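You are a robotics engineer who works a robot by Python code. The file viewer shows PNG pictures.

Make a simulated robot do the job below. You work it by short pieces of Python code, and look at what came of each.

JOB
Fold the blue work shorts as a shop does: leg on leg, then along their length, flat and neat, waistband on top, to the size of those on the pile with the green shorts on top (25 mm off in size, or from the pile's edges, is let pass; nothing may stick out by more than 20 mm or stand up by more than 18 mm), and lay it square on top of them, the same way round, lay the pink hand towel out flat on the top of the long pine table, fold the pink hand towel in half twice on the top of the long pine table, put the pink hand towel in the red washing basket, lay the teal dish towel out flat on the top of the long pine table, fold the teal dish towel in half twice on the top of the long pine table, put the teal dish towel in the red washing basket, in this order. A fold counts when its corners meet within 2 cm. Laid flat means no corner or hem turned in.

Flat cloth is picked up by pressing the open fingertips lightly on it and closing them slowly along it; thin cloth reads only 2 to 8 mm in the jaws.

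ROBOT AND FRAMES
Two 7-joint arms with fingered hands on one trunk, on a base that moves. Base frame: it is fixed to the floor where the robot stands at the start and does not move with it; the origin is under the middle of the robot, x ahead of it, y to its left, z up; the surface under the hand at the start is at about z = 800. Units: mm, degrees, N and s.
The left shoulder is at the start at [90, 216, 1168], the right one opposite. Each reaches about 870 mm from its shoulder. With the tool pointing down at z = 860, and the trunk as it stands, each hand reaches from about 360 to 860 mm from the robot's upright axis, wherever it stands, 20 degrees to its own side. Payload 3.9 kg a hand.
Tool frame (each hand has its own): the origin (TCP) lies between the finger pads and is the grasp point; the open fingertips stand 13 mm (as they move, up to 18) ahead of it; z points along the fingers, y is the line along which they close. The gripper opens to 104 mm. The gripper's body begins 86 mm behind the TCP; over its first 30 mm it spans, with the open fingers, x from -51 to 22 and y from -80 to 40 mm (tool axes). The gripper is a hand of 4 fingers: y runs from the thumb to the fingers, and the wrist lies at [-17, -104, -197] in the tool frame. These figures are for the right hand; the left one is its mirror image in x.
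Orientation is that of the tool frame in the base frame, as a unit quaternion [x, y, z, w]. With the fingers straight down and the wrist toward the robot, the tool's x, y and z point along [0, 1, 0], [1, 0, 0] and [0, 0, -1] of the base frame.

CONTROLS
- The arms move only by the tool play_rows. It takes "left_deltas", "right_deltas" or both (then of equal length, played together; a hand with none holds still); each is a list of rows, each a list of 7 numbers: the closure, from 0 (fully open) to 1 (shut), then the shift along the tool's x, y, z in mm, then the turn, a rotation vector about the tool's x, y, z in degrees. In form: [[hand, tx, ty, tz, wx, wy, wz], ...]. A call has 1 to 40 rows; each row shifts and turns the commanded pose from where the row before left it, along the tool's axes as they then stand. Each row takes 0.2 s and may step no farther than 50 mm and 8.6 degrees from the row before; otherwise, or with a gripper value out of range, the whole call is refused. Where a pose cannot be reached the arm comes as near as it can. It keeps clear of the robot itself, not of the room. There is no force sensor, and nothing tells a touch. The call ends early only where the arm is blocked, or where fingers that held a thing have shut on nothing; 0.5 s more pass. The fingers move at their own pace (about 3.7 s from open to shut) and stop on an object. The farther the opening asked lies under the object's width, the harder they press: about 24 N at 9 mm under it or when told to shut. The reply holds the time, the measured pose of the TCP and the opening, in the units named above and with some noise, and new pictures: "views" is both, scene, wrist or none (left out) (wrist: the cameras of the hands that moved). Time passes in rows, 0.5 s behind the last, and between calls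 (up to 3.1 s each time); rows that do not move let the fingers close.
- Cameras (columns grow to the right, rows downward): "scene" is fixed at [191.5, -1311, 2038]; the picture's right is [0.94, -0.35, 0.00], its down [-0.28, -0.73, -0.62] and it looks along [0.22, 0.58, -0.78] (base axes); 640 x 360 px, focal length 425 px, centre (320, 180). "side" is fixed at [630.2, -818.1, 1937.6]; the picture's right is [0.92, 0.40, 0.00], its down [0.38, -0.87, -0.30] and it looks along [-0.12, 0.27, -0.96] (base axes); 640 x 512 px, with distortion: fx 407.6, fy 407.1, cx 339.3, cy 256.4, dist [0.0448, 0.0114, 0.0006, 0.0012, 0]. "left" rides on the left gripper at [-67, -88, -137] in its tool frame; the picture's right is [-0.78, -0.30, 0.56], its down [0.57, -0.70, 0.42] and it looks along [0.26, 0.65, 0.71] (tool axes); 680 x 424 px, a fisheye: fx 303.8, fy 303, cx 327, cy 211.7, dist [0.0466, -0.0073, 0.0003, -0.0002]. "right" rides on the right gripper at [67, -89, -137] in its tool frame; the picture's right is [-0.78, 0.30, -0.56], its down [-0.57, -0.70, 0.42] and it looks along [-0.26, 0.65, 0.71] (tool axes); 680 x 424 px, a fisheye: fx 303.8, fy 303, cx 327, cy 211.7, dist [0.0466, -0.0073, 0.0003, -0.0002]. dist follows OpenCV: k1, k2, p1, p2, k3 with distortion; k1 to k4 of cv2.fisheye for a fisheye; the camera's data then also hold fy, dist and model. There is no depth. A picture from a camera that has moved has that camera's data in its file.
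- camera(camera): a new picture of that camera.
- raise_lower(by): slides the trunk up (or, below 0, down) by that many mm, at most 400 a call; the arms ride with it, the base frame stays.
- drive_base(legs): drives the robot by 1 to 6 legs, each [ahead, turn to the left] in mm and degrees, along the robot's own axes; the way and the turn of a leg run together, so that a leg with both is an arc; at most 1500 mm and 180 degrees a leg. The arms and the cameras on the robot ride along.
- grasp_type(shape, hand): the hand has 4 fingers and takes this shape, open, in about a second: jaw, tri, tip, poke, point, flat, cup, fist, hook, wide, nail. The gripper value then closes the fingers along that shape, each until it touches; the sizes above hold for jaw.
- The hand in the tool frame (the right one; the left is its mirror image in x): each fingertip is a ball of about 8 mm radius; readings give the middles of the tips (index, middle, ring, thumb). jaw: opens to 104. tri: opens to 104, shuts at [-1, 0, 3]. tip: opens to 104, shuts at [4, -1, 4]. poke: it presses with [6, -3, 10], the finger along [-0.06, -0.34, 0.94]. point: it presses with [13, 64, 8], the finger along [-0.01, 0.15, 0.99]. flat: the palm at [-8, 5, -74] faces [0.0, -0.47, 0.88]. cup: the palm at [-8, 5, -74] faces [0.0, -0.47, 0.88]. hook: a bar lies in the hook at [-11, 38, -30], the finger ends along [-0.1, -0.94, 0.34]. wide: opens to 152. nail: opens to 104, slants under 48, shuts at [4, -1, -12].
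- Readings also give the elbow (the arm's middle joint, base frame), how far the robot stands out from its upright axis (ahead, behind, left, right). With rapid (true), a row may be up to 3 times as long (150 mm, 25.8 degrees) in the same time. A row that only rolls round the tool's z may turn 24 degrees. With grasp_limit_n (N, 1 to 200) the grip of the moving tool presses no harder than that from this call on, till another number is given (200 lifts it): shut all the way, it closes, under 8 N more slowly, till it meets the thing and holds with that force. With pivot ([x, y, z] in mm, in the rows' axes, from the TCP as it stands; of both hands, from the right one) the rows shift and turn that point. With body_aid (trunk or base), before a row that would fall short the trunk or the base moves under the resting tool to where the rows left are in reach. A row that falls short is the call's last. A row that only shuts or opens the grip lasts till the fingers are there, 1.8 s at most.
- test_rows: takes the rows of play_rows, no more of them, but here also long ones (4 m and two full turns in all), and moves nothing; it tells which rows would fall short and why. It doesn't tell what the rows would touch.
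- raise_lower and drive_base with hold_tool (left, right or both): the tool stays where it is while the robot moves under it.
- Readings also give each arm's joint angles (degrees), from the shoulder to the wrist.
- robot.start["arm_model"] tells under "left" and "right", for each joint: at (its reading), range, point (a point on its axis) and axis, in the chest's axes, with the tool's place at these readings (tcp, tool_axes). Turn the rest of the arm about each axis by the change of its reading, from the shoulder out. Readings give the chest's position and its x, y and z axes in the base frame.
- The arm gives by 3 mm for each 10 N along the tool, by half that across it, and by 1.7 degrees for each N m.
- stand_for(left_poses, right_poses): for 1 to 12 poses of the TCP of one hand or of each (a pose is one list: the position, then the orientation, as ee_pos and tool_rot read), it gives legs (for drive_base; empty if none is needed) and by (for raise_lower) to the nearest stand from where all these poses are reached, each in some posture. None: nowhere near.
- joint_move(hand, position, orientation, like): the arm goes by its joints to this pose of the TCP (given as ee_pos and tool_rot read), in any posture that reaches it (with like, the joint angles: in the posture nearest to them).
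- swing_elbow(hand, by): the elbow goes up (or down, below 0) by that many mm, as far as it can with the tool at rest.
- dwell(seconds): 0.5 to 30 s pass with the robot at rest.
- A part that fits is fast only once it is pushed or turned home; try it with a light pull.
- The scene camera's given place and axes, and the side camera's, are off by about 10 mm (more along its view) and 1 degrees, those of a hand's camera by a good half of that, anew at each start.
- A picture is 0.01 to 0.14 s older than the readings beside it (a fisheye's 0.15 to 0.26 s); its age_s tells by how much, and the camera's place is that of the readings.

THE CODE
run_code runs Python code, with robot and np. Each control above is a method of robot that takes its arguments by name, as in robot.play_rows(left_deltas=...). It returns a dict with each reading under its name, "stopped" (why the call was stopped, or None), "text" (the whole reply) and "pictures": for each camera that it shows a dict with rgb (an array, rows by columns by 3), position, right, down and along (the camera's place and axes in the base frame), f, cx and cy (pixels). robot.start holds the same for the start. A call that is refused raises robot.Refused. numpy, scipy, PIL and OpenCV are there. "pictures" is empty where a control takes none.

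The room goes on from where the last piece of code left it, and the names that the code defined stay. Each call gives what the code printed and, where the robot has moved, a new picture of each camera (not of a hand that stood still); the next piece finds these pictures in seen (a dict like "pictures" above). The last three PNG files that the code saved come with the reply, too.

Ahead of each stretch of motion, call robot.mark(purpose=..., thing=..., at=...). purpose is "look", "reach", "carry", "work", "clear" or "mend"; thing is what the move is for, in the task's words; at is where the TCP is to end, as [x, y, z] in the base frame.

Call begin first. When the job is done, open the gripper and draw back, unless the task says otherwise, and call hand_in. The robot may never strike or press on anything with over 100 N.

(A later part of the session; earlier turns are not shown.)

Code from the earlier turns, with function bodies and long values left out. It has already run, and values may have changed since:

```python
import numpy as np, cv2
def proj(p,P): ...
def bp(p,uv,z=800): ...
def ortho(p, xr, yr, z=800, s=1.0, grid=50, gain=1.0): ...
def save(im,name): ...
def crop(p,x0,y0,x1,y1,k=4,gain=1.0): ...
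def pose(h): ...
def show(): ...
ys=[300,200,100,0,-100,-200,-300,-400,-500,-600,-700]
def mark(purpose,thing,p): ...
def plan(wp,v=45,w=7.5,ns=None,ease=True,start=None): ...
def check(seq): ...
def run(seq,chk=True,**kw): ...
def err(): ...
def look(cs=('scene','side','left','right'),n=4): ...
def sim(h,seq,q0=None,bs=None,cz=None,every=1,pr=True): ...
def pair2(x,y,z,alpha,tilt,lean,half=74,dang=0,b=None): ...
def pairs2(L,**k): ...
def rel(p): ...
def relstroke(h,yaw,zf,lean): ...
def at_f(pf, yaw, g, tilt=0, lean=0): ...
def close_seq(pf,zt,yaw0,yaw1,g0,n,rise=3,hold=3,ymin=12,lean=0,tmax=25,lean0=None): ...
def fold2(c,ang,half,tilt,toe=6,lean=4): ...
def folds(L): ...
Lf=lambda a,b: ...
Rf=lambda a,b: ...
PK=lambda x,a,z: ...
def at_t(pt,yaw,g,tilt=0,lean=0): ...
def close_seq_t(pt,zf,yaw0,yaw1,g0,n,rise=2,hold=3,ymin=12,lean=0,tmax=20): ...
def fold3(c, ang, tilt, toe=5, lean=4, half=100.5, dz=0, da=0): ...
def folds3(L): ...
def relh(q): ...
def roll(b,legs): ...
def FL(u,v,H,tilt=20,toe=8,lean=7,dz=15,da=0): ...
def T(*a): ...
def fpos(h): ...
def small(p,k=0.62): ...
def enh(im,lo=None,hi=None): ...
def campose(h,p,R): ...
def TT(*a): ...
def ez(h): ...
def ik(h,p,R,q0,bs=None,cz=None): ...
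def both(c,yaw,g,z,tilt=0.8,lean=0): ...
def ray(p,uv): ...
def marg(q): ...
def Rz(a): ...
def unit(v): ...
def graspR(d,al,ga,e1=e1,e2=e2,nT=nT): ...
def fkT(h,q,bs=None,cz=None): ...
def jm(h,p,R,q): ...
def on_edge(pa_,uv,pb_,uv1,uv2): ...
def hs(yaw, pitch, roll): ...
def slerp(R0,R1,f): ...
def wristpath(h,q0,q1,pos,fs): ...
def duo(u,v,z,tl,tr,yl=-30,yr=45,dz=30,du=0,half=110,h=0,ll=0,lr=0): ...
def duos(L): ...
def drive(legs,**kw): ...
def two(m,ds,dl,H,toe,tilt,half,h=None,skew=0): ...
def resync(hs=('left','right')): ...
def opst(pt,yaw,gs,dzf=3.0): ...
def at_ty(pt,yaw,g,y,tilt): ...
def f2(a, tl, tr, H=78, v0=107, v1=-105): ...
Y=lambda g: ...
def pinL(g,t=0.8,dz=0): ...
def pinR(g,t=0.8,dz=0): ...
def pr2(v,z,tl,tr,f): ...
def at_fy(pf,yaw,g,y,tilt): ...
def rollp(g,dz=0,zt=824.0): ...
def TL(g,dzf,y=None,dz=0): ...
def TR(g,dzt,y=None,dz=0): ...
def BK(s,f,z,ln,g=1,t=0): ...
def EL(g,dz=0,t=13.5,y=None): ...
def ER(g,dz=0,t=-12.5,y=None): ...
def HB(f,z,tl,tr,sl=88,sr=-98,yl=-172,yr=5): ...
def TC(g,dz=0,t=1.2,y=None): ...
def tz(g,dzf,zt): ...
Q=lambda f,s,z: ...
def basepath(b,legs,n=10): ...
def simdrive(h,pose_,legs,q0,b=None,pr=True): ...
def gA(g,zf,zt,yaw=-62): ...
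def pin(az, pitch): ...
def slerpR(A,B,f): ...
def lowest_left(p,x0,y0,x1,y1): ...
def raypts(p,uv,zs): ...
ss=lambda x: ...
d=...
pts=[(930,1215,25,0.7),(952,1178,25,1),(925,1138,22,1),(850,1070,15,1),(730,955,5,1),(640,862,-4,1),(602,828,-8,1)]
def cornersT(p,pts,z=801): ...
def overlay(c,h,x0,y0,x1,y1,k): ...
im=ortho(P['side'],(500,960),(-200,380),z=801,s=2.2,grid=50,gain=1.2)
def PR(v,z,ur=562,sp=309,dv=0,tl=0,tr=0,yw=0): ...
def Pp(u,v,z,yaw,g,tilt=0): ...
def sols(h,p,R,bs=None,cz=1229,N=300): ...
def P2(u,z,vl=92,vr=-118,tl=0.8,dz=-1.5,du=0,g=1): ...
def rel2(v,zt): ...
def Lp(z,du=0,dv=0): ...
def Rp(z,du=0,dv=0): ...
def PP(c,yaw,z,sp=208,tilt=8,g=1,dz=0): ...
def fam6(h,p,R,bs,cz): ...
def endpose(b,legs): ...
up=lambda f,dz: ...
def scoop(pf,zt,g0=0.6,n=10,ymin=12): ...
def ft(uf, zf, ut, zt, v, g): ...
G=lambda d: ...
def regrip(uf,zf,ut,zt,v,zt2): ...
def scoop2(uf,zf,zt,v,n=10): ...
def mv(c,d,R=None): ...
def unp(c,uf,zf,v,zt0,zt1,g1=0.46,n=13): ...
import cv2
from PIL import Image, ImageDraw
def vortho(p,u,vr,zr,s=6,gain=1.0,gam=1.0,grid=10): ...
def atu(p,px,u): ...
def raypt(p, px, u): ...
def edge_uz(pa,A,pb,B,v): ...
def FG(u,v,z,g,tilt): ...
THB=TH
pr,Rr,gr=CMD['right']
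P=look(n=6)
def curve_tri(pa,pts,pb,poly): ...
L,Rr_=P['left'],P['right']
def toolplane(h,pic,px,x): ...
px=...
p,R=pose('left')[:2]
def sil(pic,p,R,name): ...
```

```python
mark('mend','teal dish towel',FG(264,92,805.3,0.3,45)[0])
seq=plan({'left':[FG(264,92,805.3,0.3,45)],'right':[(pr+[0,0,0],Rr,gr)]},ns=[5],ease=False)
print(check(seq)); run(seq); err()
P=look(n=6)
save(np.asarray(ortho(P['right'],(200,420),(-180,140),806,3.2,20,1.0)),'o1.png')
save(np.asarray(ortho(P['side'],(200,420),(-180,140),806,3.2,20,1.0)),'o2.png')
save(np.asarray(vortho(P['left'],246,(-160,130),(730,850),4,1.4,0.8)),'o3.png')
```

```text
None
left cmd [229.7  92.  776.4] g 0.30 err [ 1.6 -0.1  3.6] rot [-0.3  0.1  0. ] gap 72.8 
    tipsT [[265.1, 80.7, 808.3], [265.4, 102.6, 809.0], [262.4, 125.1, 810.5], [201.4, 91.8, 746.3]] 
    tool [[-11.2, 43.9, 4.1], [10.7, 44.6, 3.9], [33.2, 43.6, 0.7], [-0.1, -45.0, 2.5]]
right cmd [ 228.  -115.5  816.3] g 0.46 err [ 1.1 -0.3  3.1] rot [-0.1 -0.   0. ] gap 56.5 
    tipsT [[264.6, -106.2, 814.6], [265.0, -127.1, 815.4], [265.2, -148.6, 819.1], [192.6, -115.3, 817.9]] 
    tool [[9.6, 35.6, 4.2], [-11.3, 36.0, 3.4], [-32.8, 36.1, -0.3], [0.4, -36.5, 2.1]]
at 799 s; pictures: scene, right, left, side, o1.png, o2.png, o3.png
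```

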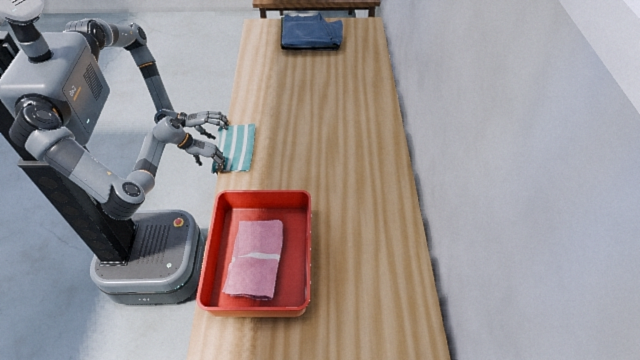

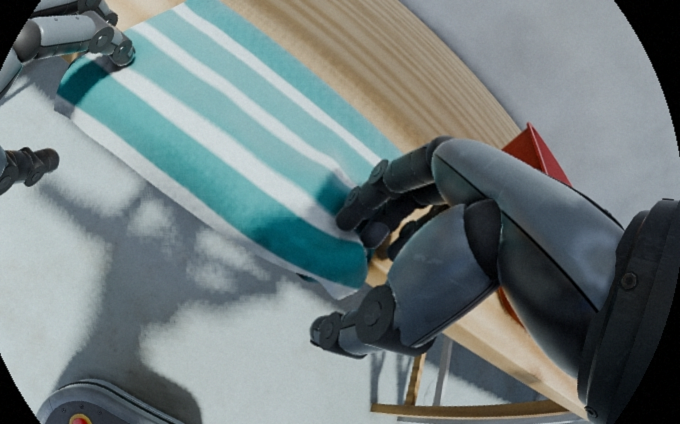

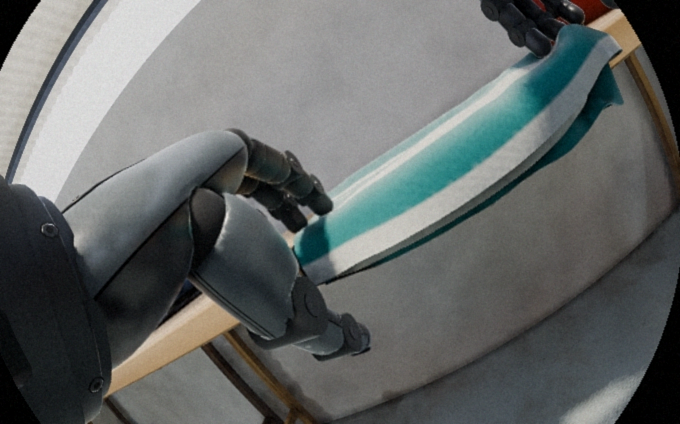

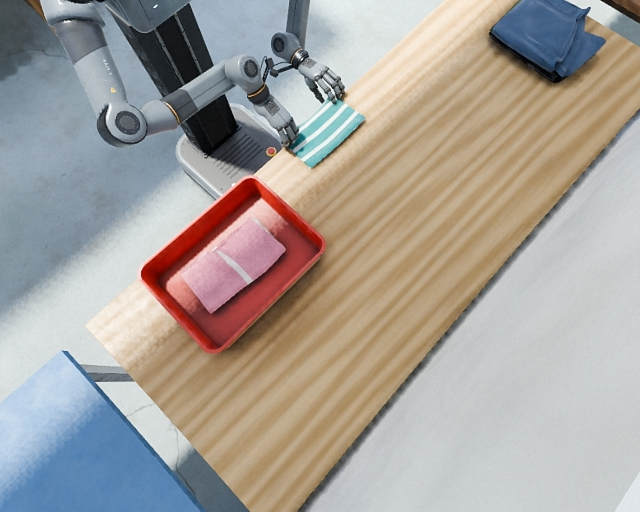

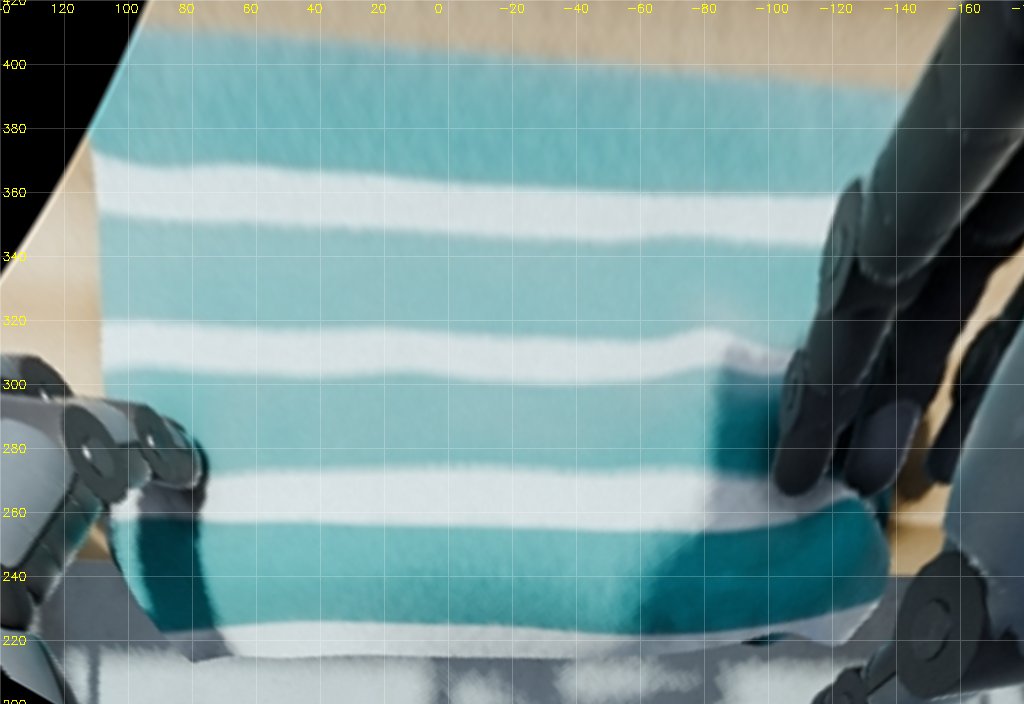

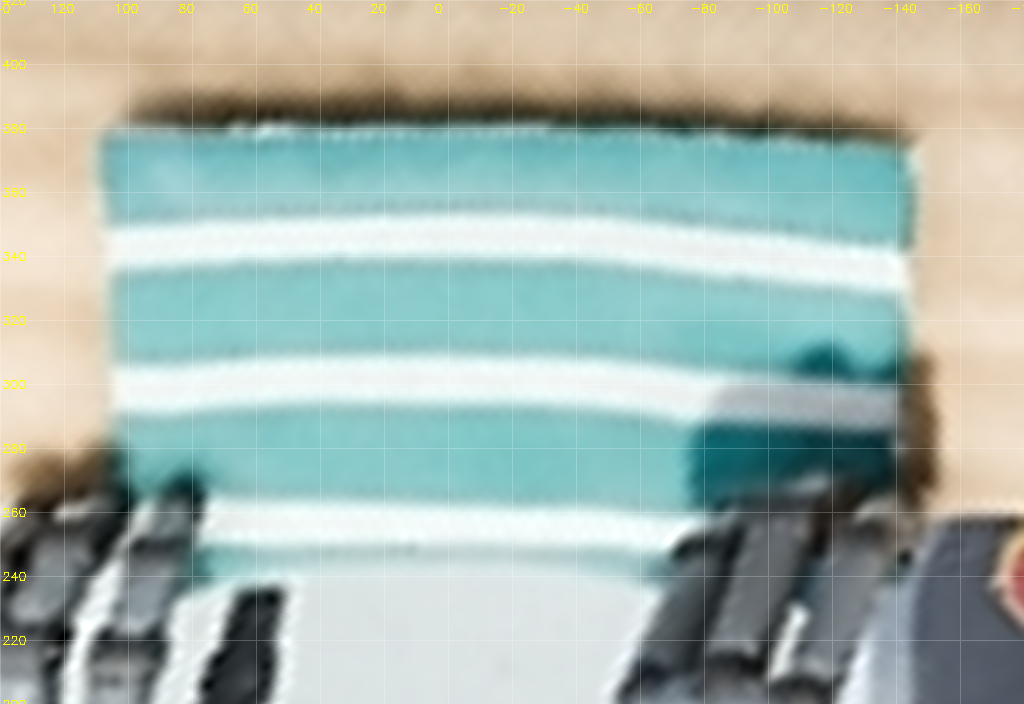

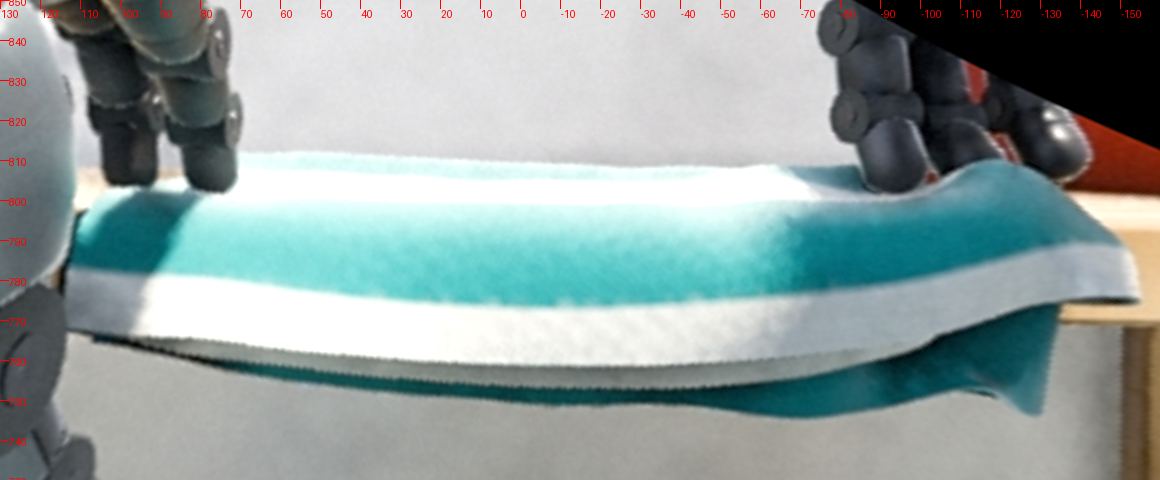

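```python
def tipsof(p,R,g): return p+R@[0,60-51*g,3.8], p+R@[0,-(60-51*g),3.0]
TL=82
wp={'left':[FG(260,91,814,0.28,47),FG(250,90,826,0.2,60),THB(212,88,738,0.1,TL),THB(265,88,746,0.1,TL)],
    'right':[FG(261,-115,824,0.44,5),FG(247,-114,836,0.3,42),THB(208,-114,731,0.1,TL),THB(266,-114,731,0.1,TL)]}
seq=plan(wp,ns=[2,6,6,4],ease=False)
for h in seq:
    print(h); 
    for s in seq[h]: f,t=tipsof(*s); print(f.round(),t.round(),round(s[2],2))
print(check(seq))
```

```text
left
[262.  91. 811.] [198.  91. 746.] 0.29
[260.  91. 814.] [197.  91. 748.] 0.28
[258.  91. 816.] [197.  91. 747.] 0.27
[257.  91. 818.] [197.  91. 745.] 0.25
[255.  90. 820.] [198.  90. 744.] 0.24
[254.  90. 822.] [198.  90. 743.] 0.23
[252.  90. 824.] [199.  90. 741.] 0.21
[250.  90. 826.] [200.  90. 740.] 0.2
[247.  90. 829.] [201.  90. 739.] 0.18
[243.  89. 833.] [203.  89. 738.] 0.17
[239.  89. 836.] [204.  89. 737.] 0.15
[235.  88. 840.] [206.  88. 737.] 0.13
[231.  88. 843.] [209.  88. 738.] 0.12
[228.  88. 847.] [212.  88. 738.] 0.1
[233.  88. 848.] [217.  88. 740.] 0.1
[245.  88. 850.] [229.  88. 742.] 0.1
[262.  88. 852.] [246.  88. 744.] 0.1
[281.  88. 855.] [265.  88. 746.] 0.1
right
[ 263. -115.  819.] [ 189. -115.  818.] 0.45
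[ 261. -115.  824.] [ 186. -115.  818.] 0.44
[ 260. -115.  828.] [ 183. -115.  813.] 0.42
[ 257. -115.  830.] [ 181. -115.  807.] 0.39
[ 255. -114.  832.] [ 179. -114.  800.] 0.37
[ 252. -114.  833.] [ 178. -114.  792.] 0.35
[ 249. -114.  835.] [ 178. -114.  784.] 0.32
[ 247. -114.  836.] [ 180. -114.  777.] 0.3
[ 245. -114.  837.] [ 183. -114.  768.] 0.27
[ 242. -114.  838.] [ 186. -114.  759.] 0.23
[ 238. -114.  837.] [ 191. -114.  750.] 0.2
[ 234. -114.  837.] [ 196. -114.  741.] 0.17
[ 229. -114.  838.] [ 202. -114.  735.] 0.13
[ 224. -114.  840.] [ 208. -114.  731.] 0.1
[ 229. -114.  840.] [ 213. -114.  731.] 0.1
[ 243. -114.  840.] [ 227. -114.  731.] 0.1
[ 262. -114.  840.] [ 245. -114.  731.] 0.1
[ 282. -114.  840.] [ 266. -114.  731.] 0.1
None
at 799 s; pictures: scene, side
```

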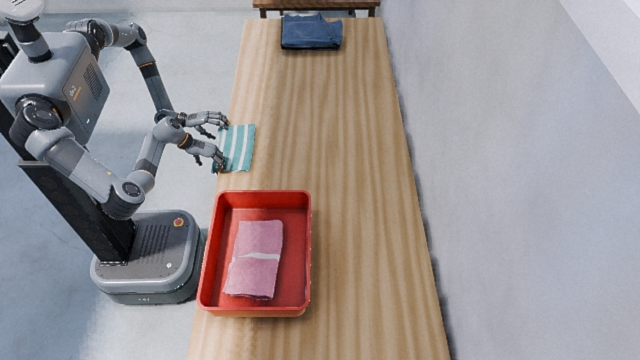

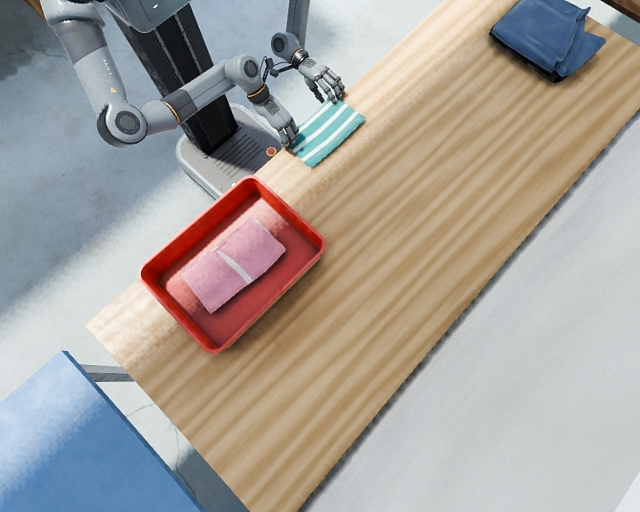

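```python
mark('reach','teal dish towel',THB(265,88,746,0.1,TL)[0])
wp={'left':[FG(260,91,814,0.28,47),FG(250,90,826,0.2,60),THB(222,88,741,0.1,TL)],
    'right':[FG(261,-115,824,0.44,5),FG(247,-114,836,0.3,42),THB(220,-114,731,0.1,TL)]}
seq=plan(wp,ns=[2,6,7],ease=False)
r=run(seq); show(); err()
P=look(n=6)
save(np.asarray(vortho(P['left'],246,(-160,130),(715,850),4,1.5,0.8)),'o3.png')
save(np.asarray(vortho(P['right'],246,(-160,130),(715,850),4,1.5,0.8)),'o4.png')
```

```text
t 802.7 stopped None base [-204.1 -129.8   -0.2] chest z 1231.5
left [227.4  88.3 797.7] ypr [-0.2 81.8 -0.2] gap 93.7 q [9.0, 43.0, -77.0, 67.0, -101.0, -97.0, 156.0] elb [ -81.  271. 1005.]
   tips [[-11.8, 54.1, 3.5], [11.5, 55.1, 4.8], [33.8, 54.5, 1.0], [1.2, -54.2, 3.2]]
right [ 225.5 -114.1  788.7] ypr [-0.2 81.9 -0. ] gap 92.5 q [24.0, 10.0, -100.0, 47.0, -82.0, -106.0, 141.0] elb [ -18. -360.  964.]
   tips [[12.3, 53.8, 3.9], [-11.6, 53.7, 3.4], [-33.8, 54.3, 0.6], [-0.9, -55.3, 3.1]]
left cmd [226.5  88.  795.8] g 0.10 err [0.9 0.3 1.9] rot [ 0.2 -0.2 -0.2] gap 93.7 
    tipsT [[238.5, 76.6, 850.8], [240.0, 99.9, 851.5], [236.2, 122.2, 851.4], [222.8, 89.3, 743.6]] 
    tool [[-11.8, 54.1, 3.5], [11.5, 55.1, 4.8], [33.8, 54.5, 1.0], [1.2, -54.2, 3.2]]
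right cmd [ 224.5 -114.   785.8] g 0.10 err [ 1.  -0.1  2.9] rot [ 0.1 -0.2  0. ] gap 92.5 
    tipsT [[237.0, -101.8, 841.4], [236.4, -125.7, 841.4], [233.7, -147.9, 842.4], [220.7, -115.0, 733.5]] 
    tool [[12.3, 53.8, 3.9], [-11.6, 53.7, 3.4], [-33.8, 54.3, 0.6], [-0.9, -55.3, 3.1]]
at 803 s; pictures: scene, right, left, side, o3.png, o4.png
```

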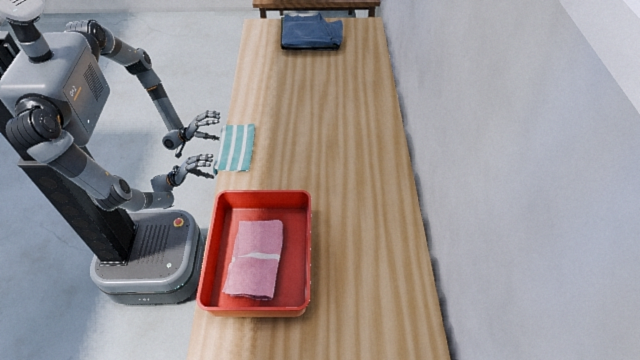

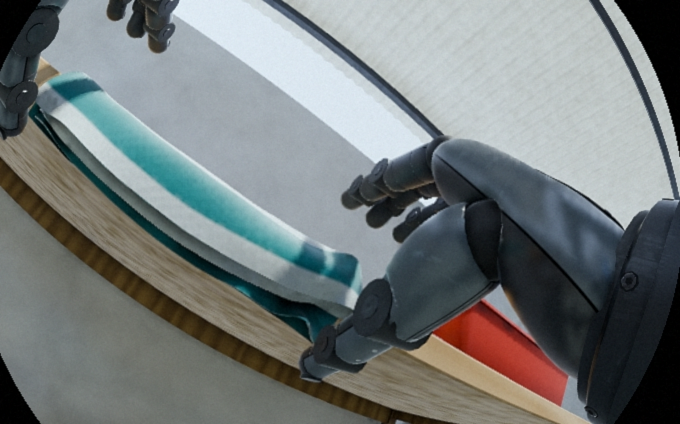

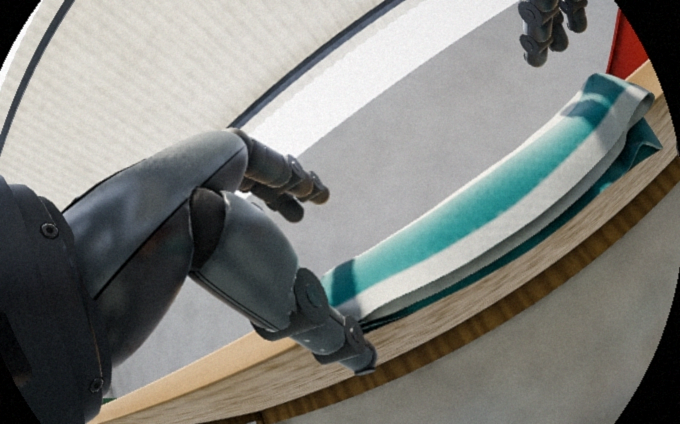

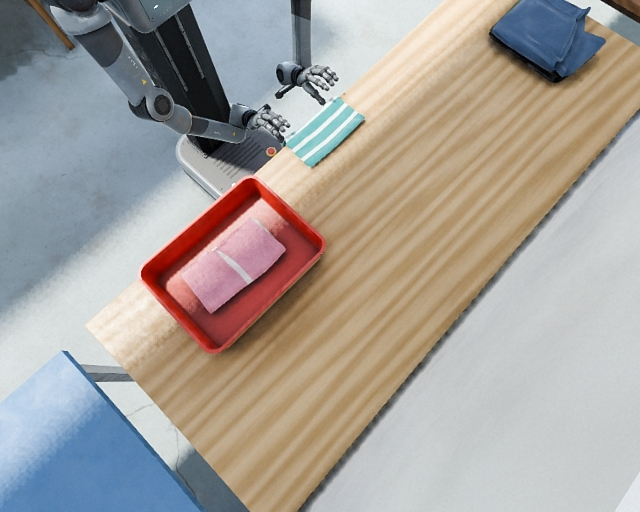

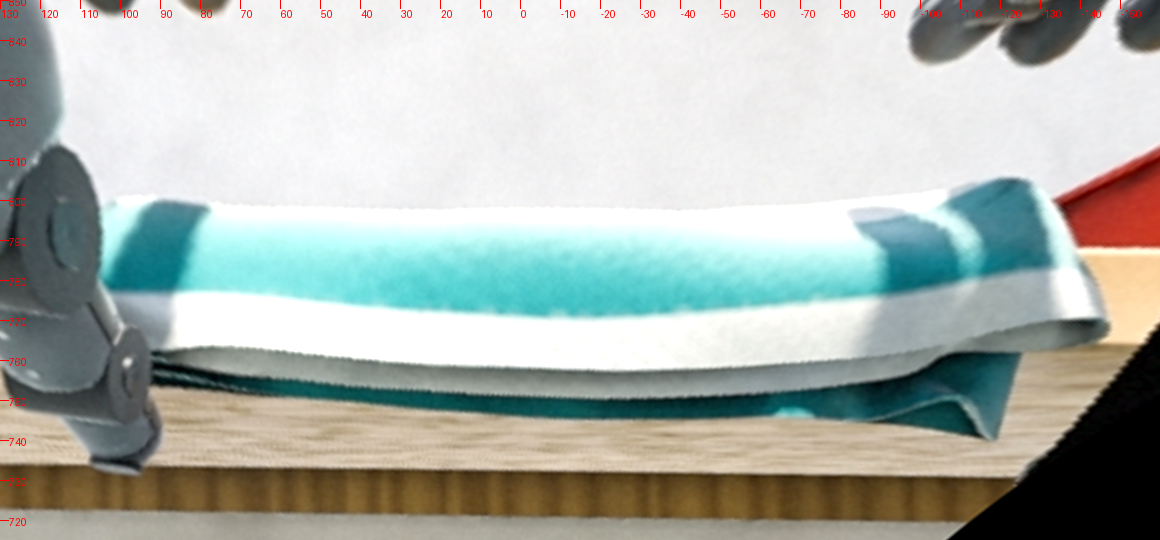

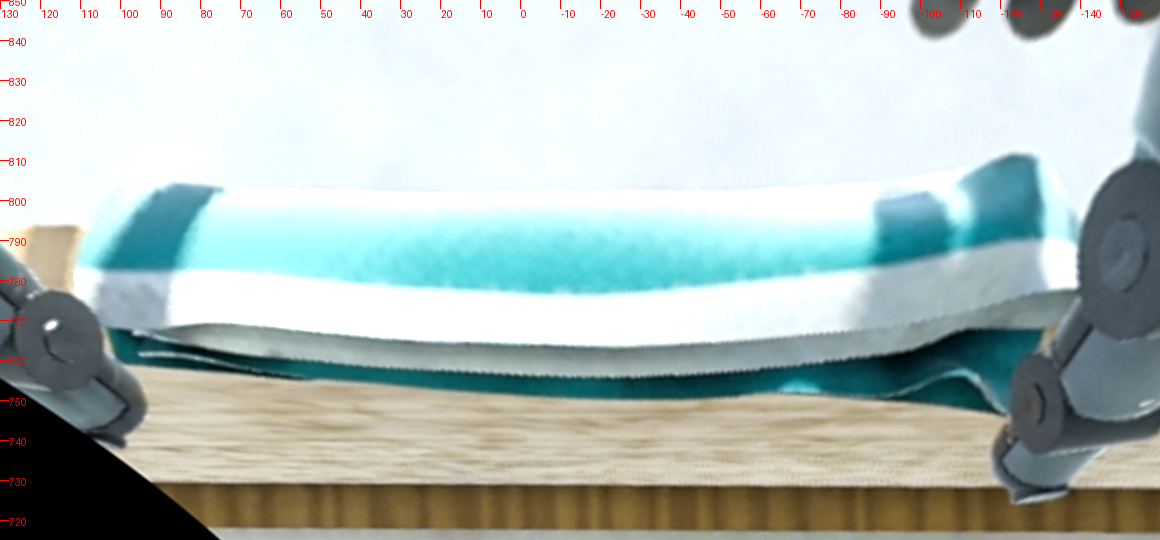

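```python
gs=[.14,.18,.22,.26,.30,.34,.385,.43,.475,.52,.565,.61,.655,.70,.735]
Lw=[(237,745),(253,746),(265,747),(268.5,750),(267,753.5),(260,755.5),(252,759.3),(246.5,763.5),(242.5,767.5),(239.5,771.5),(237.5,776),(236,780.5),(235.5,785),(235.5,789.5),(236,793)]
Rw=[(237,734),(255,734),(270,735),(274.5,738),(272,741),(264,742.5),(256,745.5),(249,750),(243,755.5),(238,761.5),(234,768),(231,775),(229.5,782),(229.5,788.5),(230,793)]
wp={'left':[THB(u-1,88,z-2.4,g,TL) for (u,z),g in zip(Lw,gs)],'right':[THB(u-1,-113,z-2.4,g,TL) for (u,z),g in zip(Rw,gs)]}
seq=plan(wp,ns=[1]*15,ease=False)
print(check(seq))
mark('reach','teal dish towel',wp['left'][-1][0])
r=run(seq); show(); err()
P=look(n=6)
save(np.asarray(vortho(P['left'],222,(-160,130),(740,860),4,1.5,0.8)),'o3.png')
save(np.asarray(vortho(P['right'],222,(-160,130),(740,860),4,1.5,0.8)),'o4.png')
save(np.asarray(ortho(P['side'],(170,420),(-180,140),806,3.2,20,1.0)),'o2.png')
```

```text
None
t 806.2 stopped None base [-204.1 -129.8   -0.2] chest z 1231.5
left [235.9  88.3 815.5] ypr [-0.  82.  -0.1] gap 28.1 q [10.0, 45.0, -76.0, 71.0, -101.0, -96.0, 154.0] elb [ -80.  281. 1013.]
   tips [[-8.8, 20.0, 2.8], [10.7, 21.7, 4.0], [30.9, 20.0, 0.8], [0.5, -21.4, 2.1]]
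right [ 229.9 -112.9  816.5] ypr [-0.2 81.8  0. ] gap 27.3 q [24.0, 14.0, -96.0, 57.0, -86.0, -104.0, 136.0] elb [ -14. -384.  968.]
   tips [[9.2, 18.7, 2.7], [-11.5, 19.7, 4.4], [-31.0, 19.2, 0.8], [0.0, -19.4, 2.7]]
left cmd [235.   88.  813.3] g 0.73 err [1.  0.3 2.2] rot [ 0.  -0.  -0.1] gap 28.1 
    tipsT [[241.5, 79.6, 834.9], [242.9, 99.1, 836.4], [239.5, 119.3, 835.1], [235.0, 88.8, 794.0]] 
    tool [[-8.8, 20.0, 2.8], [10.7, 21.7, 4.0], [30.9, 20.0, 0.8], [0.5, -21.4, 2.1]]
right cmd [ 229.  -113.   813.3] g 0.73 err [0.9 0.1 3.2] rot [ 0.2 -0.2  0.1] gap 27.3 
    tipsT [[235.3, -103.8, 834.6], [237.0, -124.5, 835.4], [233.3, -144.0, 835.4], [229.8, -112.9, 796.9]] 
    tool [[9.2, 18.7, 2.7], [-11.5, 19.7, 4.4], [-31.0, 19.2, 0.8], [0.0, -19.4, 2.7]]
at 806 s; pictures: scene, right, left, side, o3.png, o4.png, o2.png
```

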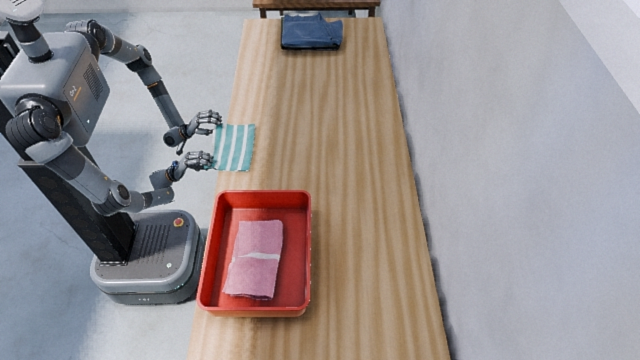

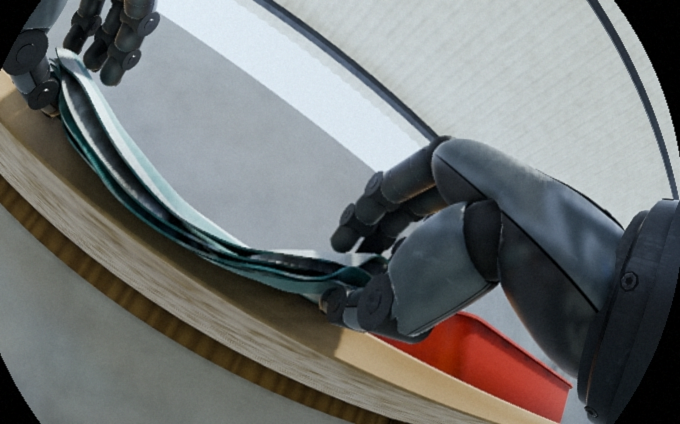

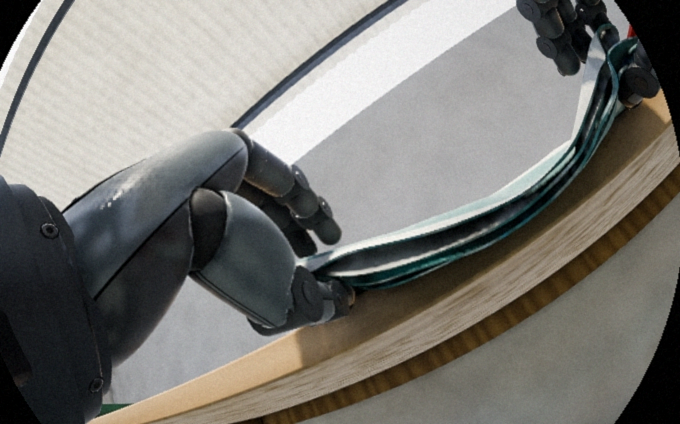

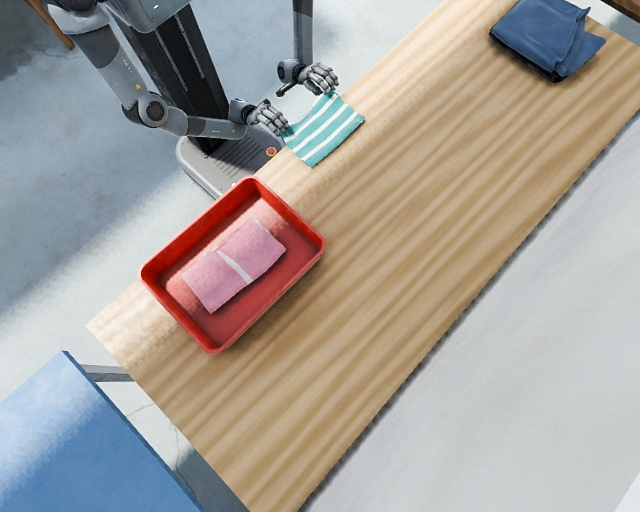

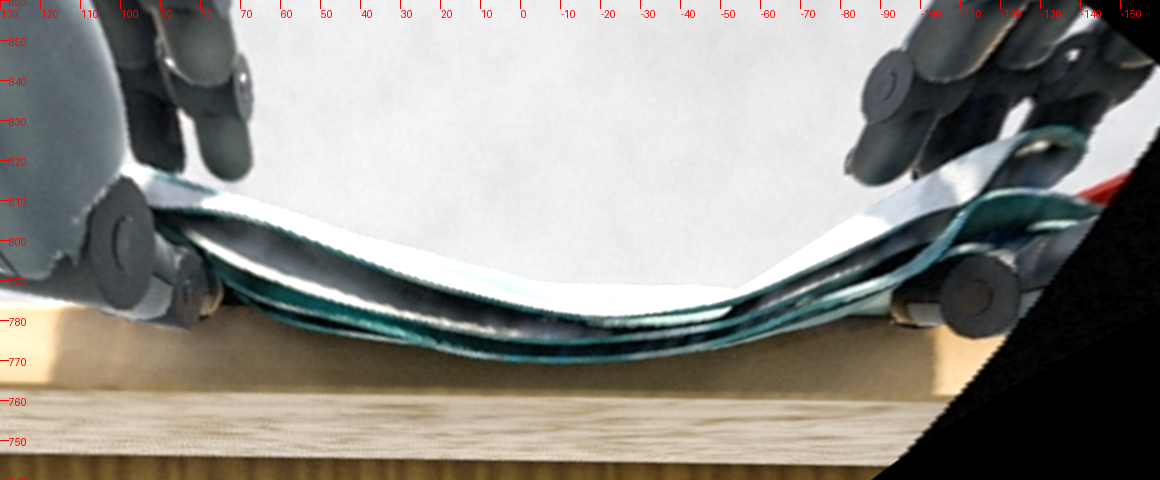

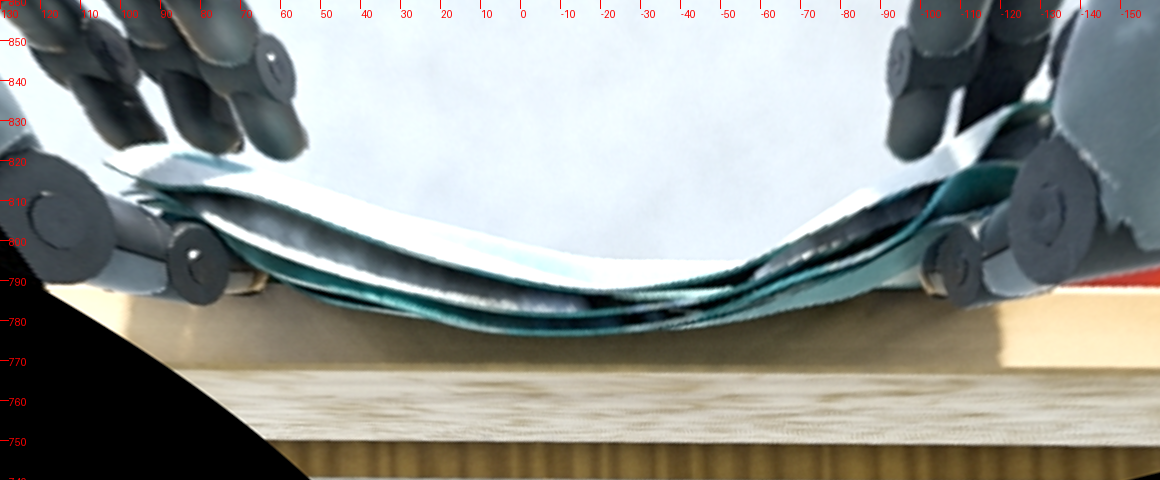

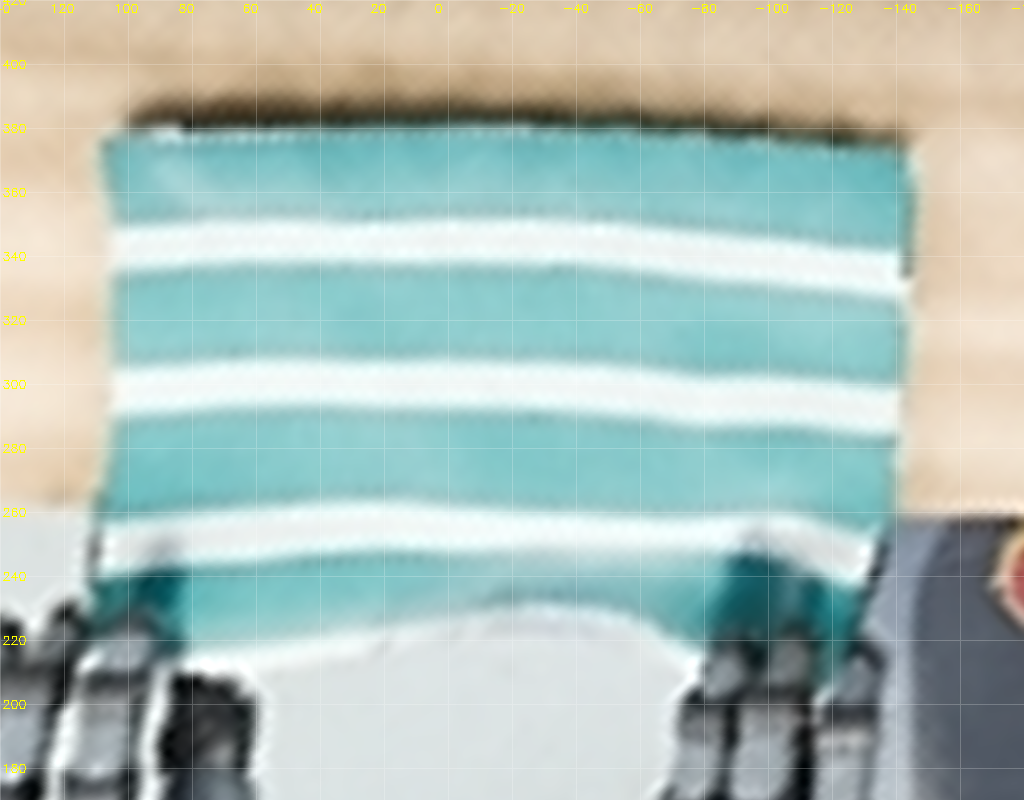

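```python
save(crop(P['right'],10,0,170,160,6,1.8),'r.png'); save(crop(P['left'],520,0,680,160,6,1.8),'l.png')
```

```text
at 806 s; pictures: r.png, l.png
```

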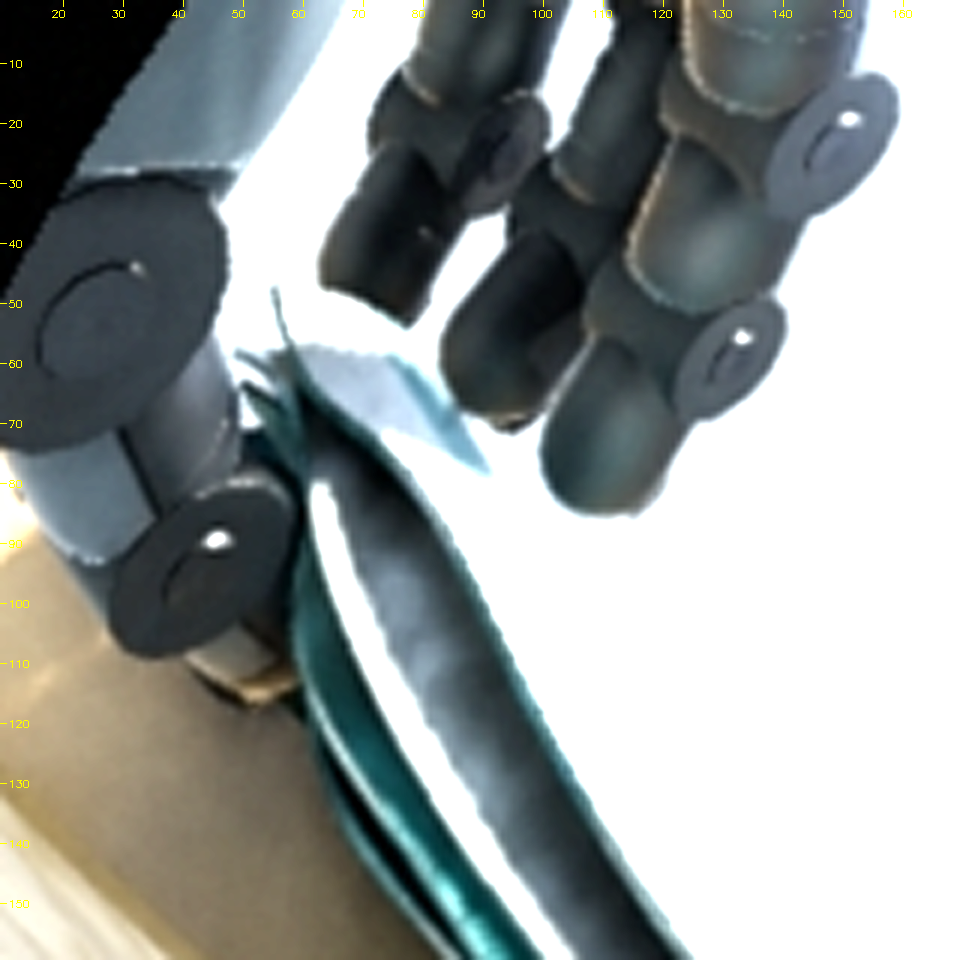

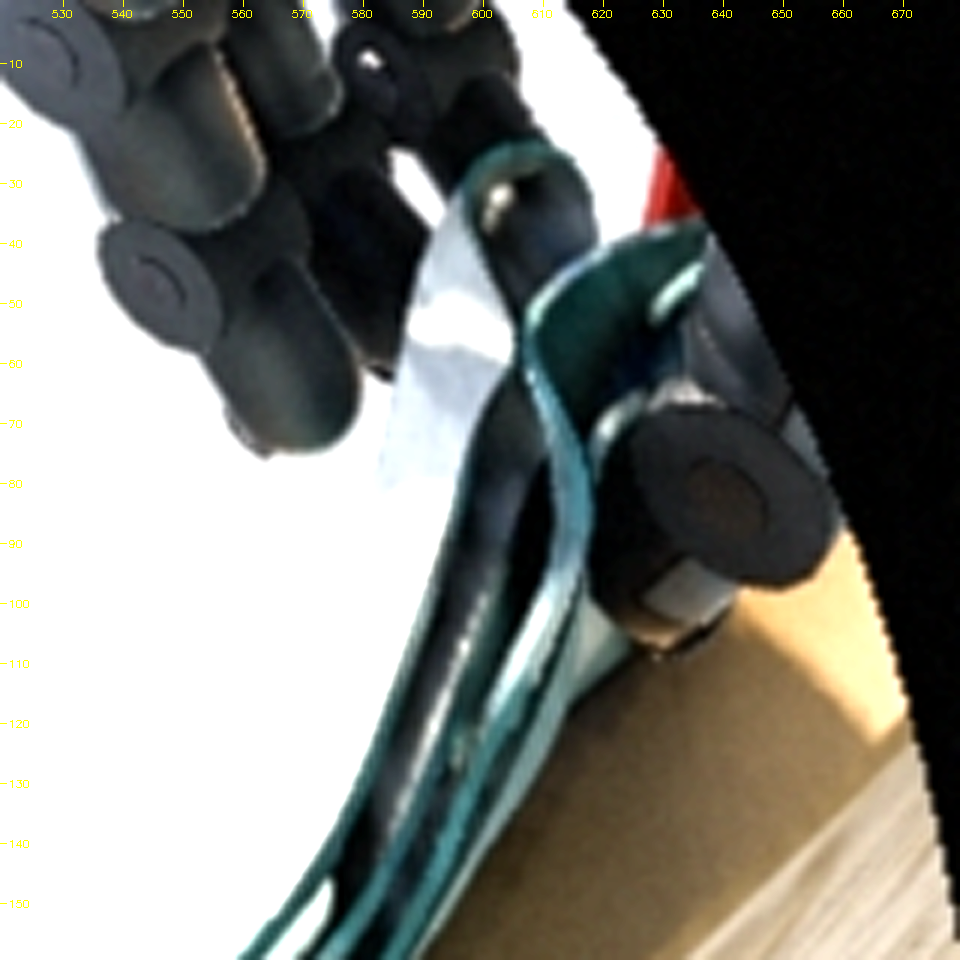

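```python
save(crop(P['right'],300,220,420,340,8,1.8),'r.png')
def rayv(pic,px,v):
    o=np.asarray(pic['position']).ravel(); a=np.asarray(bp(pic,px,800.0)).ravel(); d=a-o; return (o+d*(v-o[1])/d[1]).round(1)
for px in [(608,24),(637,37),(607,55),(600,67)]: print(px,[rayv(P['left'],px,v) for v in (-115,-125,-135)])
for px in [(55,48),(49,58),(50,63),(51,71)]: print(px,[rayv(P['right'],px,v) for v in (95,100,105)])
```

```text
(608, 24) [array([ 201.8, -115. ,  813.5]), array([ 210. , -125. ,  818.6]), array([ 218.3, -135. ,  823.8])]
(637, 37) [array([ 198.1, -115. ,  795.7]), array([ 206.1, -125. ,  799.5]), array([ 214.1, -135. ,  803.4])]
(607, 55) [array([ 222.3, -115. ,  810.6]), array([ 232. , -125. ,  815.5]), array([ 241.7, -135. ,  820.5])]
(600, 67) [array([ 234.5, -115. ,  813.5]), array([ 245. , -125. ,  818.6]), array([ 255.6, -135. ,  823.8])]
(55, 48) [array([213.5,  95. , 814.4]), array([218.4, 100. , 817. ]), array([223.3, 105. , 819.6])]
(49, 58) [array([217.3,  95. , 809.5]), array([222.3, 100. , 811.8]), array([227.3, 105. , 814.2])]
(50, 63) [array([221.1,  95. , 809.3]), array([226.2, 100. , 811.7]), array([231.4, 105. , 814.1])]
(51, 71) [array([227.1,  95. , 808.7]), array([232.5, 100. , 811.1]), array([237.8, 105. , 813.5])]
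at 806 s; pictures: r.png
```

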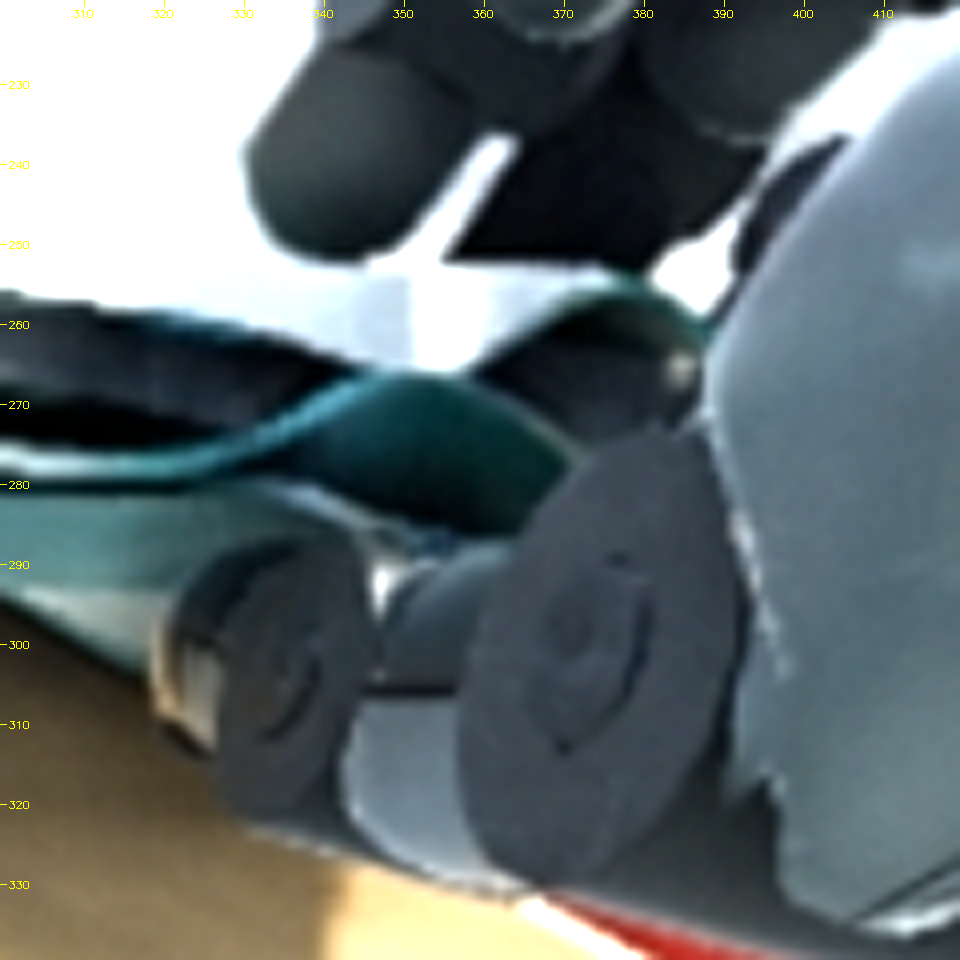

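```python
gs=[.78,.825,.87,.915,.96,1,1,1]
wp={'left':[at_ty((235+min(4,1.4*(i+1)),88,791.5),0,g,max(60-51*g-1,10),TL) for i,g in enumerate(gs)],
    'right':[at_ty((229+min(2,1.0*(i+1)),-113,792),0,g,max(60-51*g-2,10),TL) for i,g in enumerate(gs)]}
seq=plan(wp,ns=[1]*len(gs),ease=False)
mark('reach','teal dish towel',wp['left'][-1][0])
r=run(seq,grasp_limit_n=15); show(); err()
P=look(n=6)
save(crop(P['right'],0,0,200,200,5,1.8),'r.png'); save(crop(P['left'],480,0,680,200,5,1.8),'l.png')
```

```text
t 808.5 stopped None base [-204.1 -129.8   -0.2] chest z 1231.5
left [238.   88.6 804.3] ypr [-0.1 82.  -0.2] gap 10.4 q [10.0, 43.0, -76.0, 68.0, -101.0, -96.0, 156.0] elb [ -79.  273. 1007.]
   tips [[-8.4, 10.9, 2.8], [11.0, 12.6, 3.6], [30.4, 8.2, 1.2], [-0.7, -6.0, -0.3]]
right [ 230.3 -112.9  805.4] ypr [-0.4 81.8  0.1] gap 11.0 q [23.0, 12.0, -96.0, 53.0, -86.0, -104.0, 138.0] elb [ -18. -375.  965.]
   tips [[7.8, 11.4, 3.3], [-11.6, 12.8, 2.9], [-30.4, 7.4, 0.8], [2.3, -6.2, -0.4]]
left cmd [237.4  88.  801.8] g 1.00 err [0.5 0.6 2.5] rot [-0.  -0.1 -0.2] gap 10.4 
    tipsT [[242.2, 80.2, 814.7], [243.3, 99.7, 816.2], [240.4, 119.0, 812.1], [236.8, 87.9, 798.4]] 
    tool [[-8.4, 10.9, 2.8], [11.0, 12.6, 3.6], [30.4, 8.2, 1.2], [-0.7, -6.0, -0.3]]
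right cmd [ 229.4 -113.   802.3] g 1.00 err [0.9 0.1 3.1] rot [ 0.2 -0.3  0.1] gap 11.0 
    tipsT [[235.2, -105.1, 816.2], [234.9, -124.5, 817.6], [232.0, -143.3, 812.6], [229.0, -110.6, 799.3]] 
    tool [[7.8, 11.4, 3.3], [-11.6, 12.8, 2.9], [-30.4, 7.4, 0.8], [2.3, -6.2, -0.4]]
at 809 s; pictures: scene, right, left, side, r.png, l.png
```

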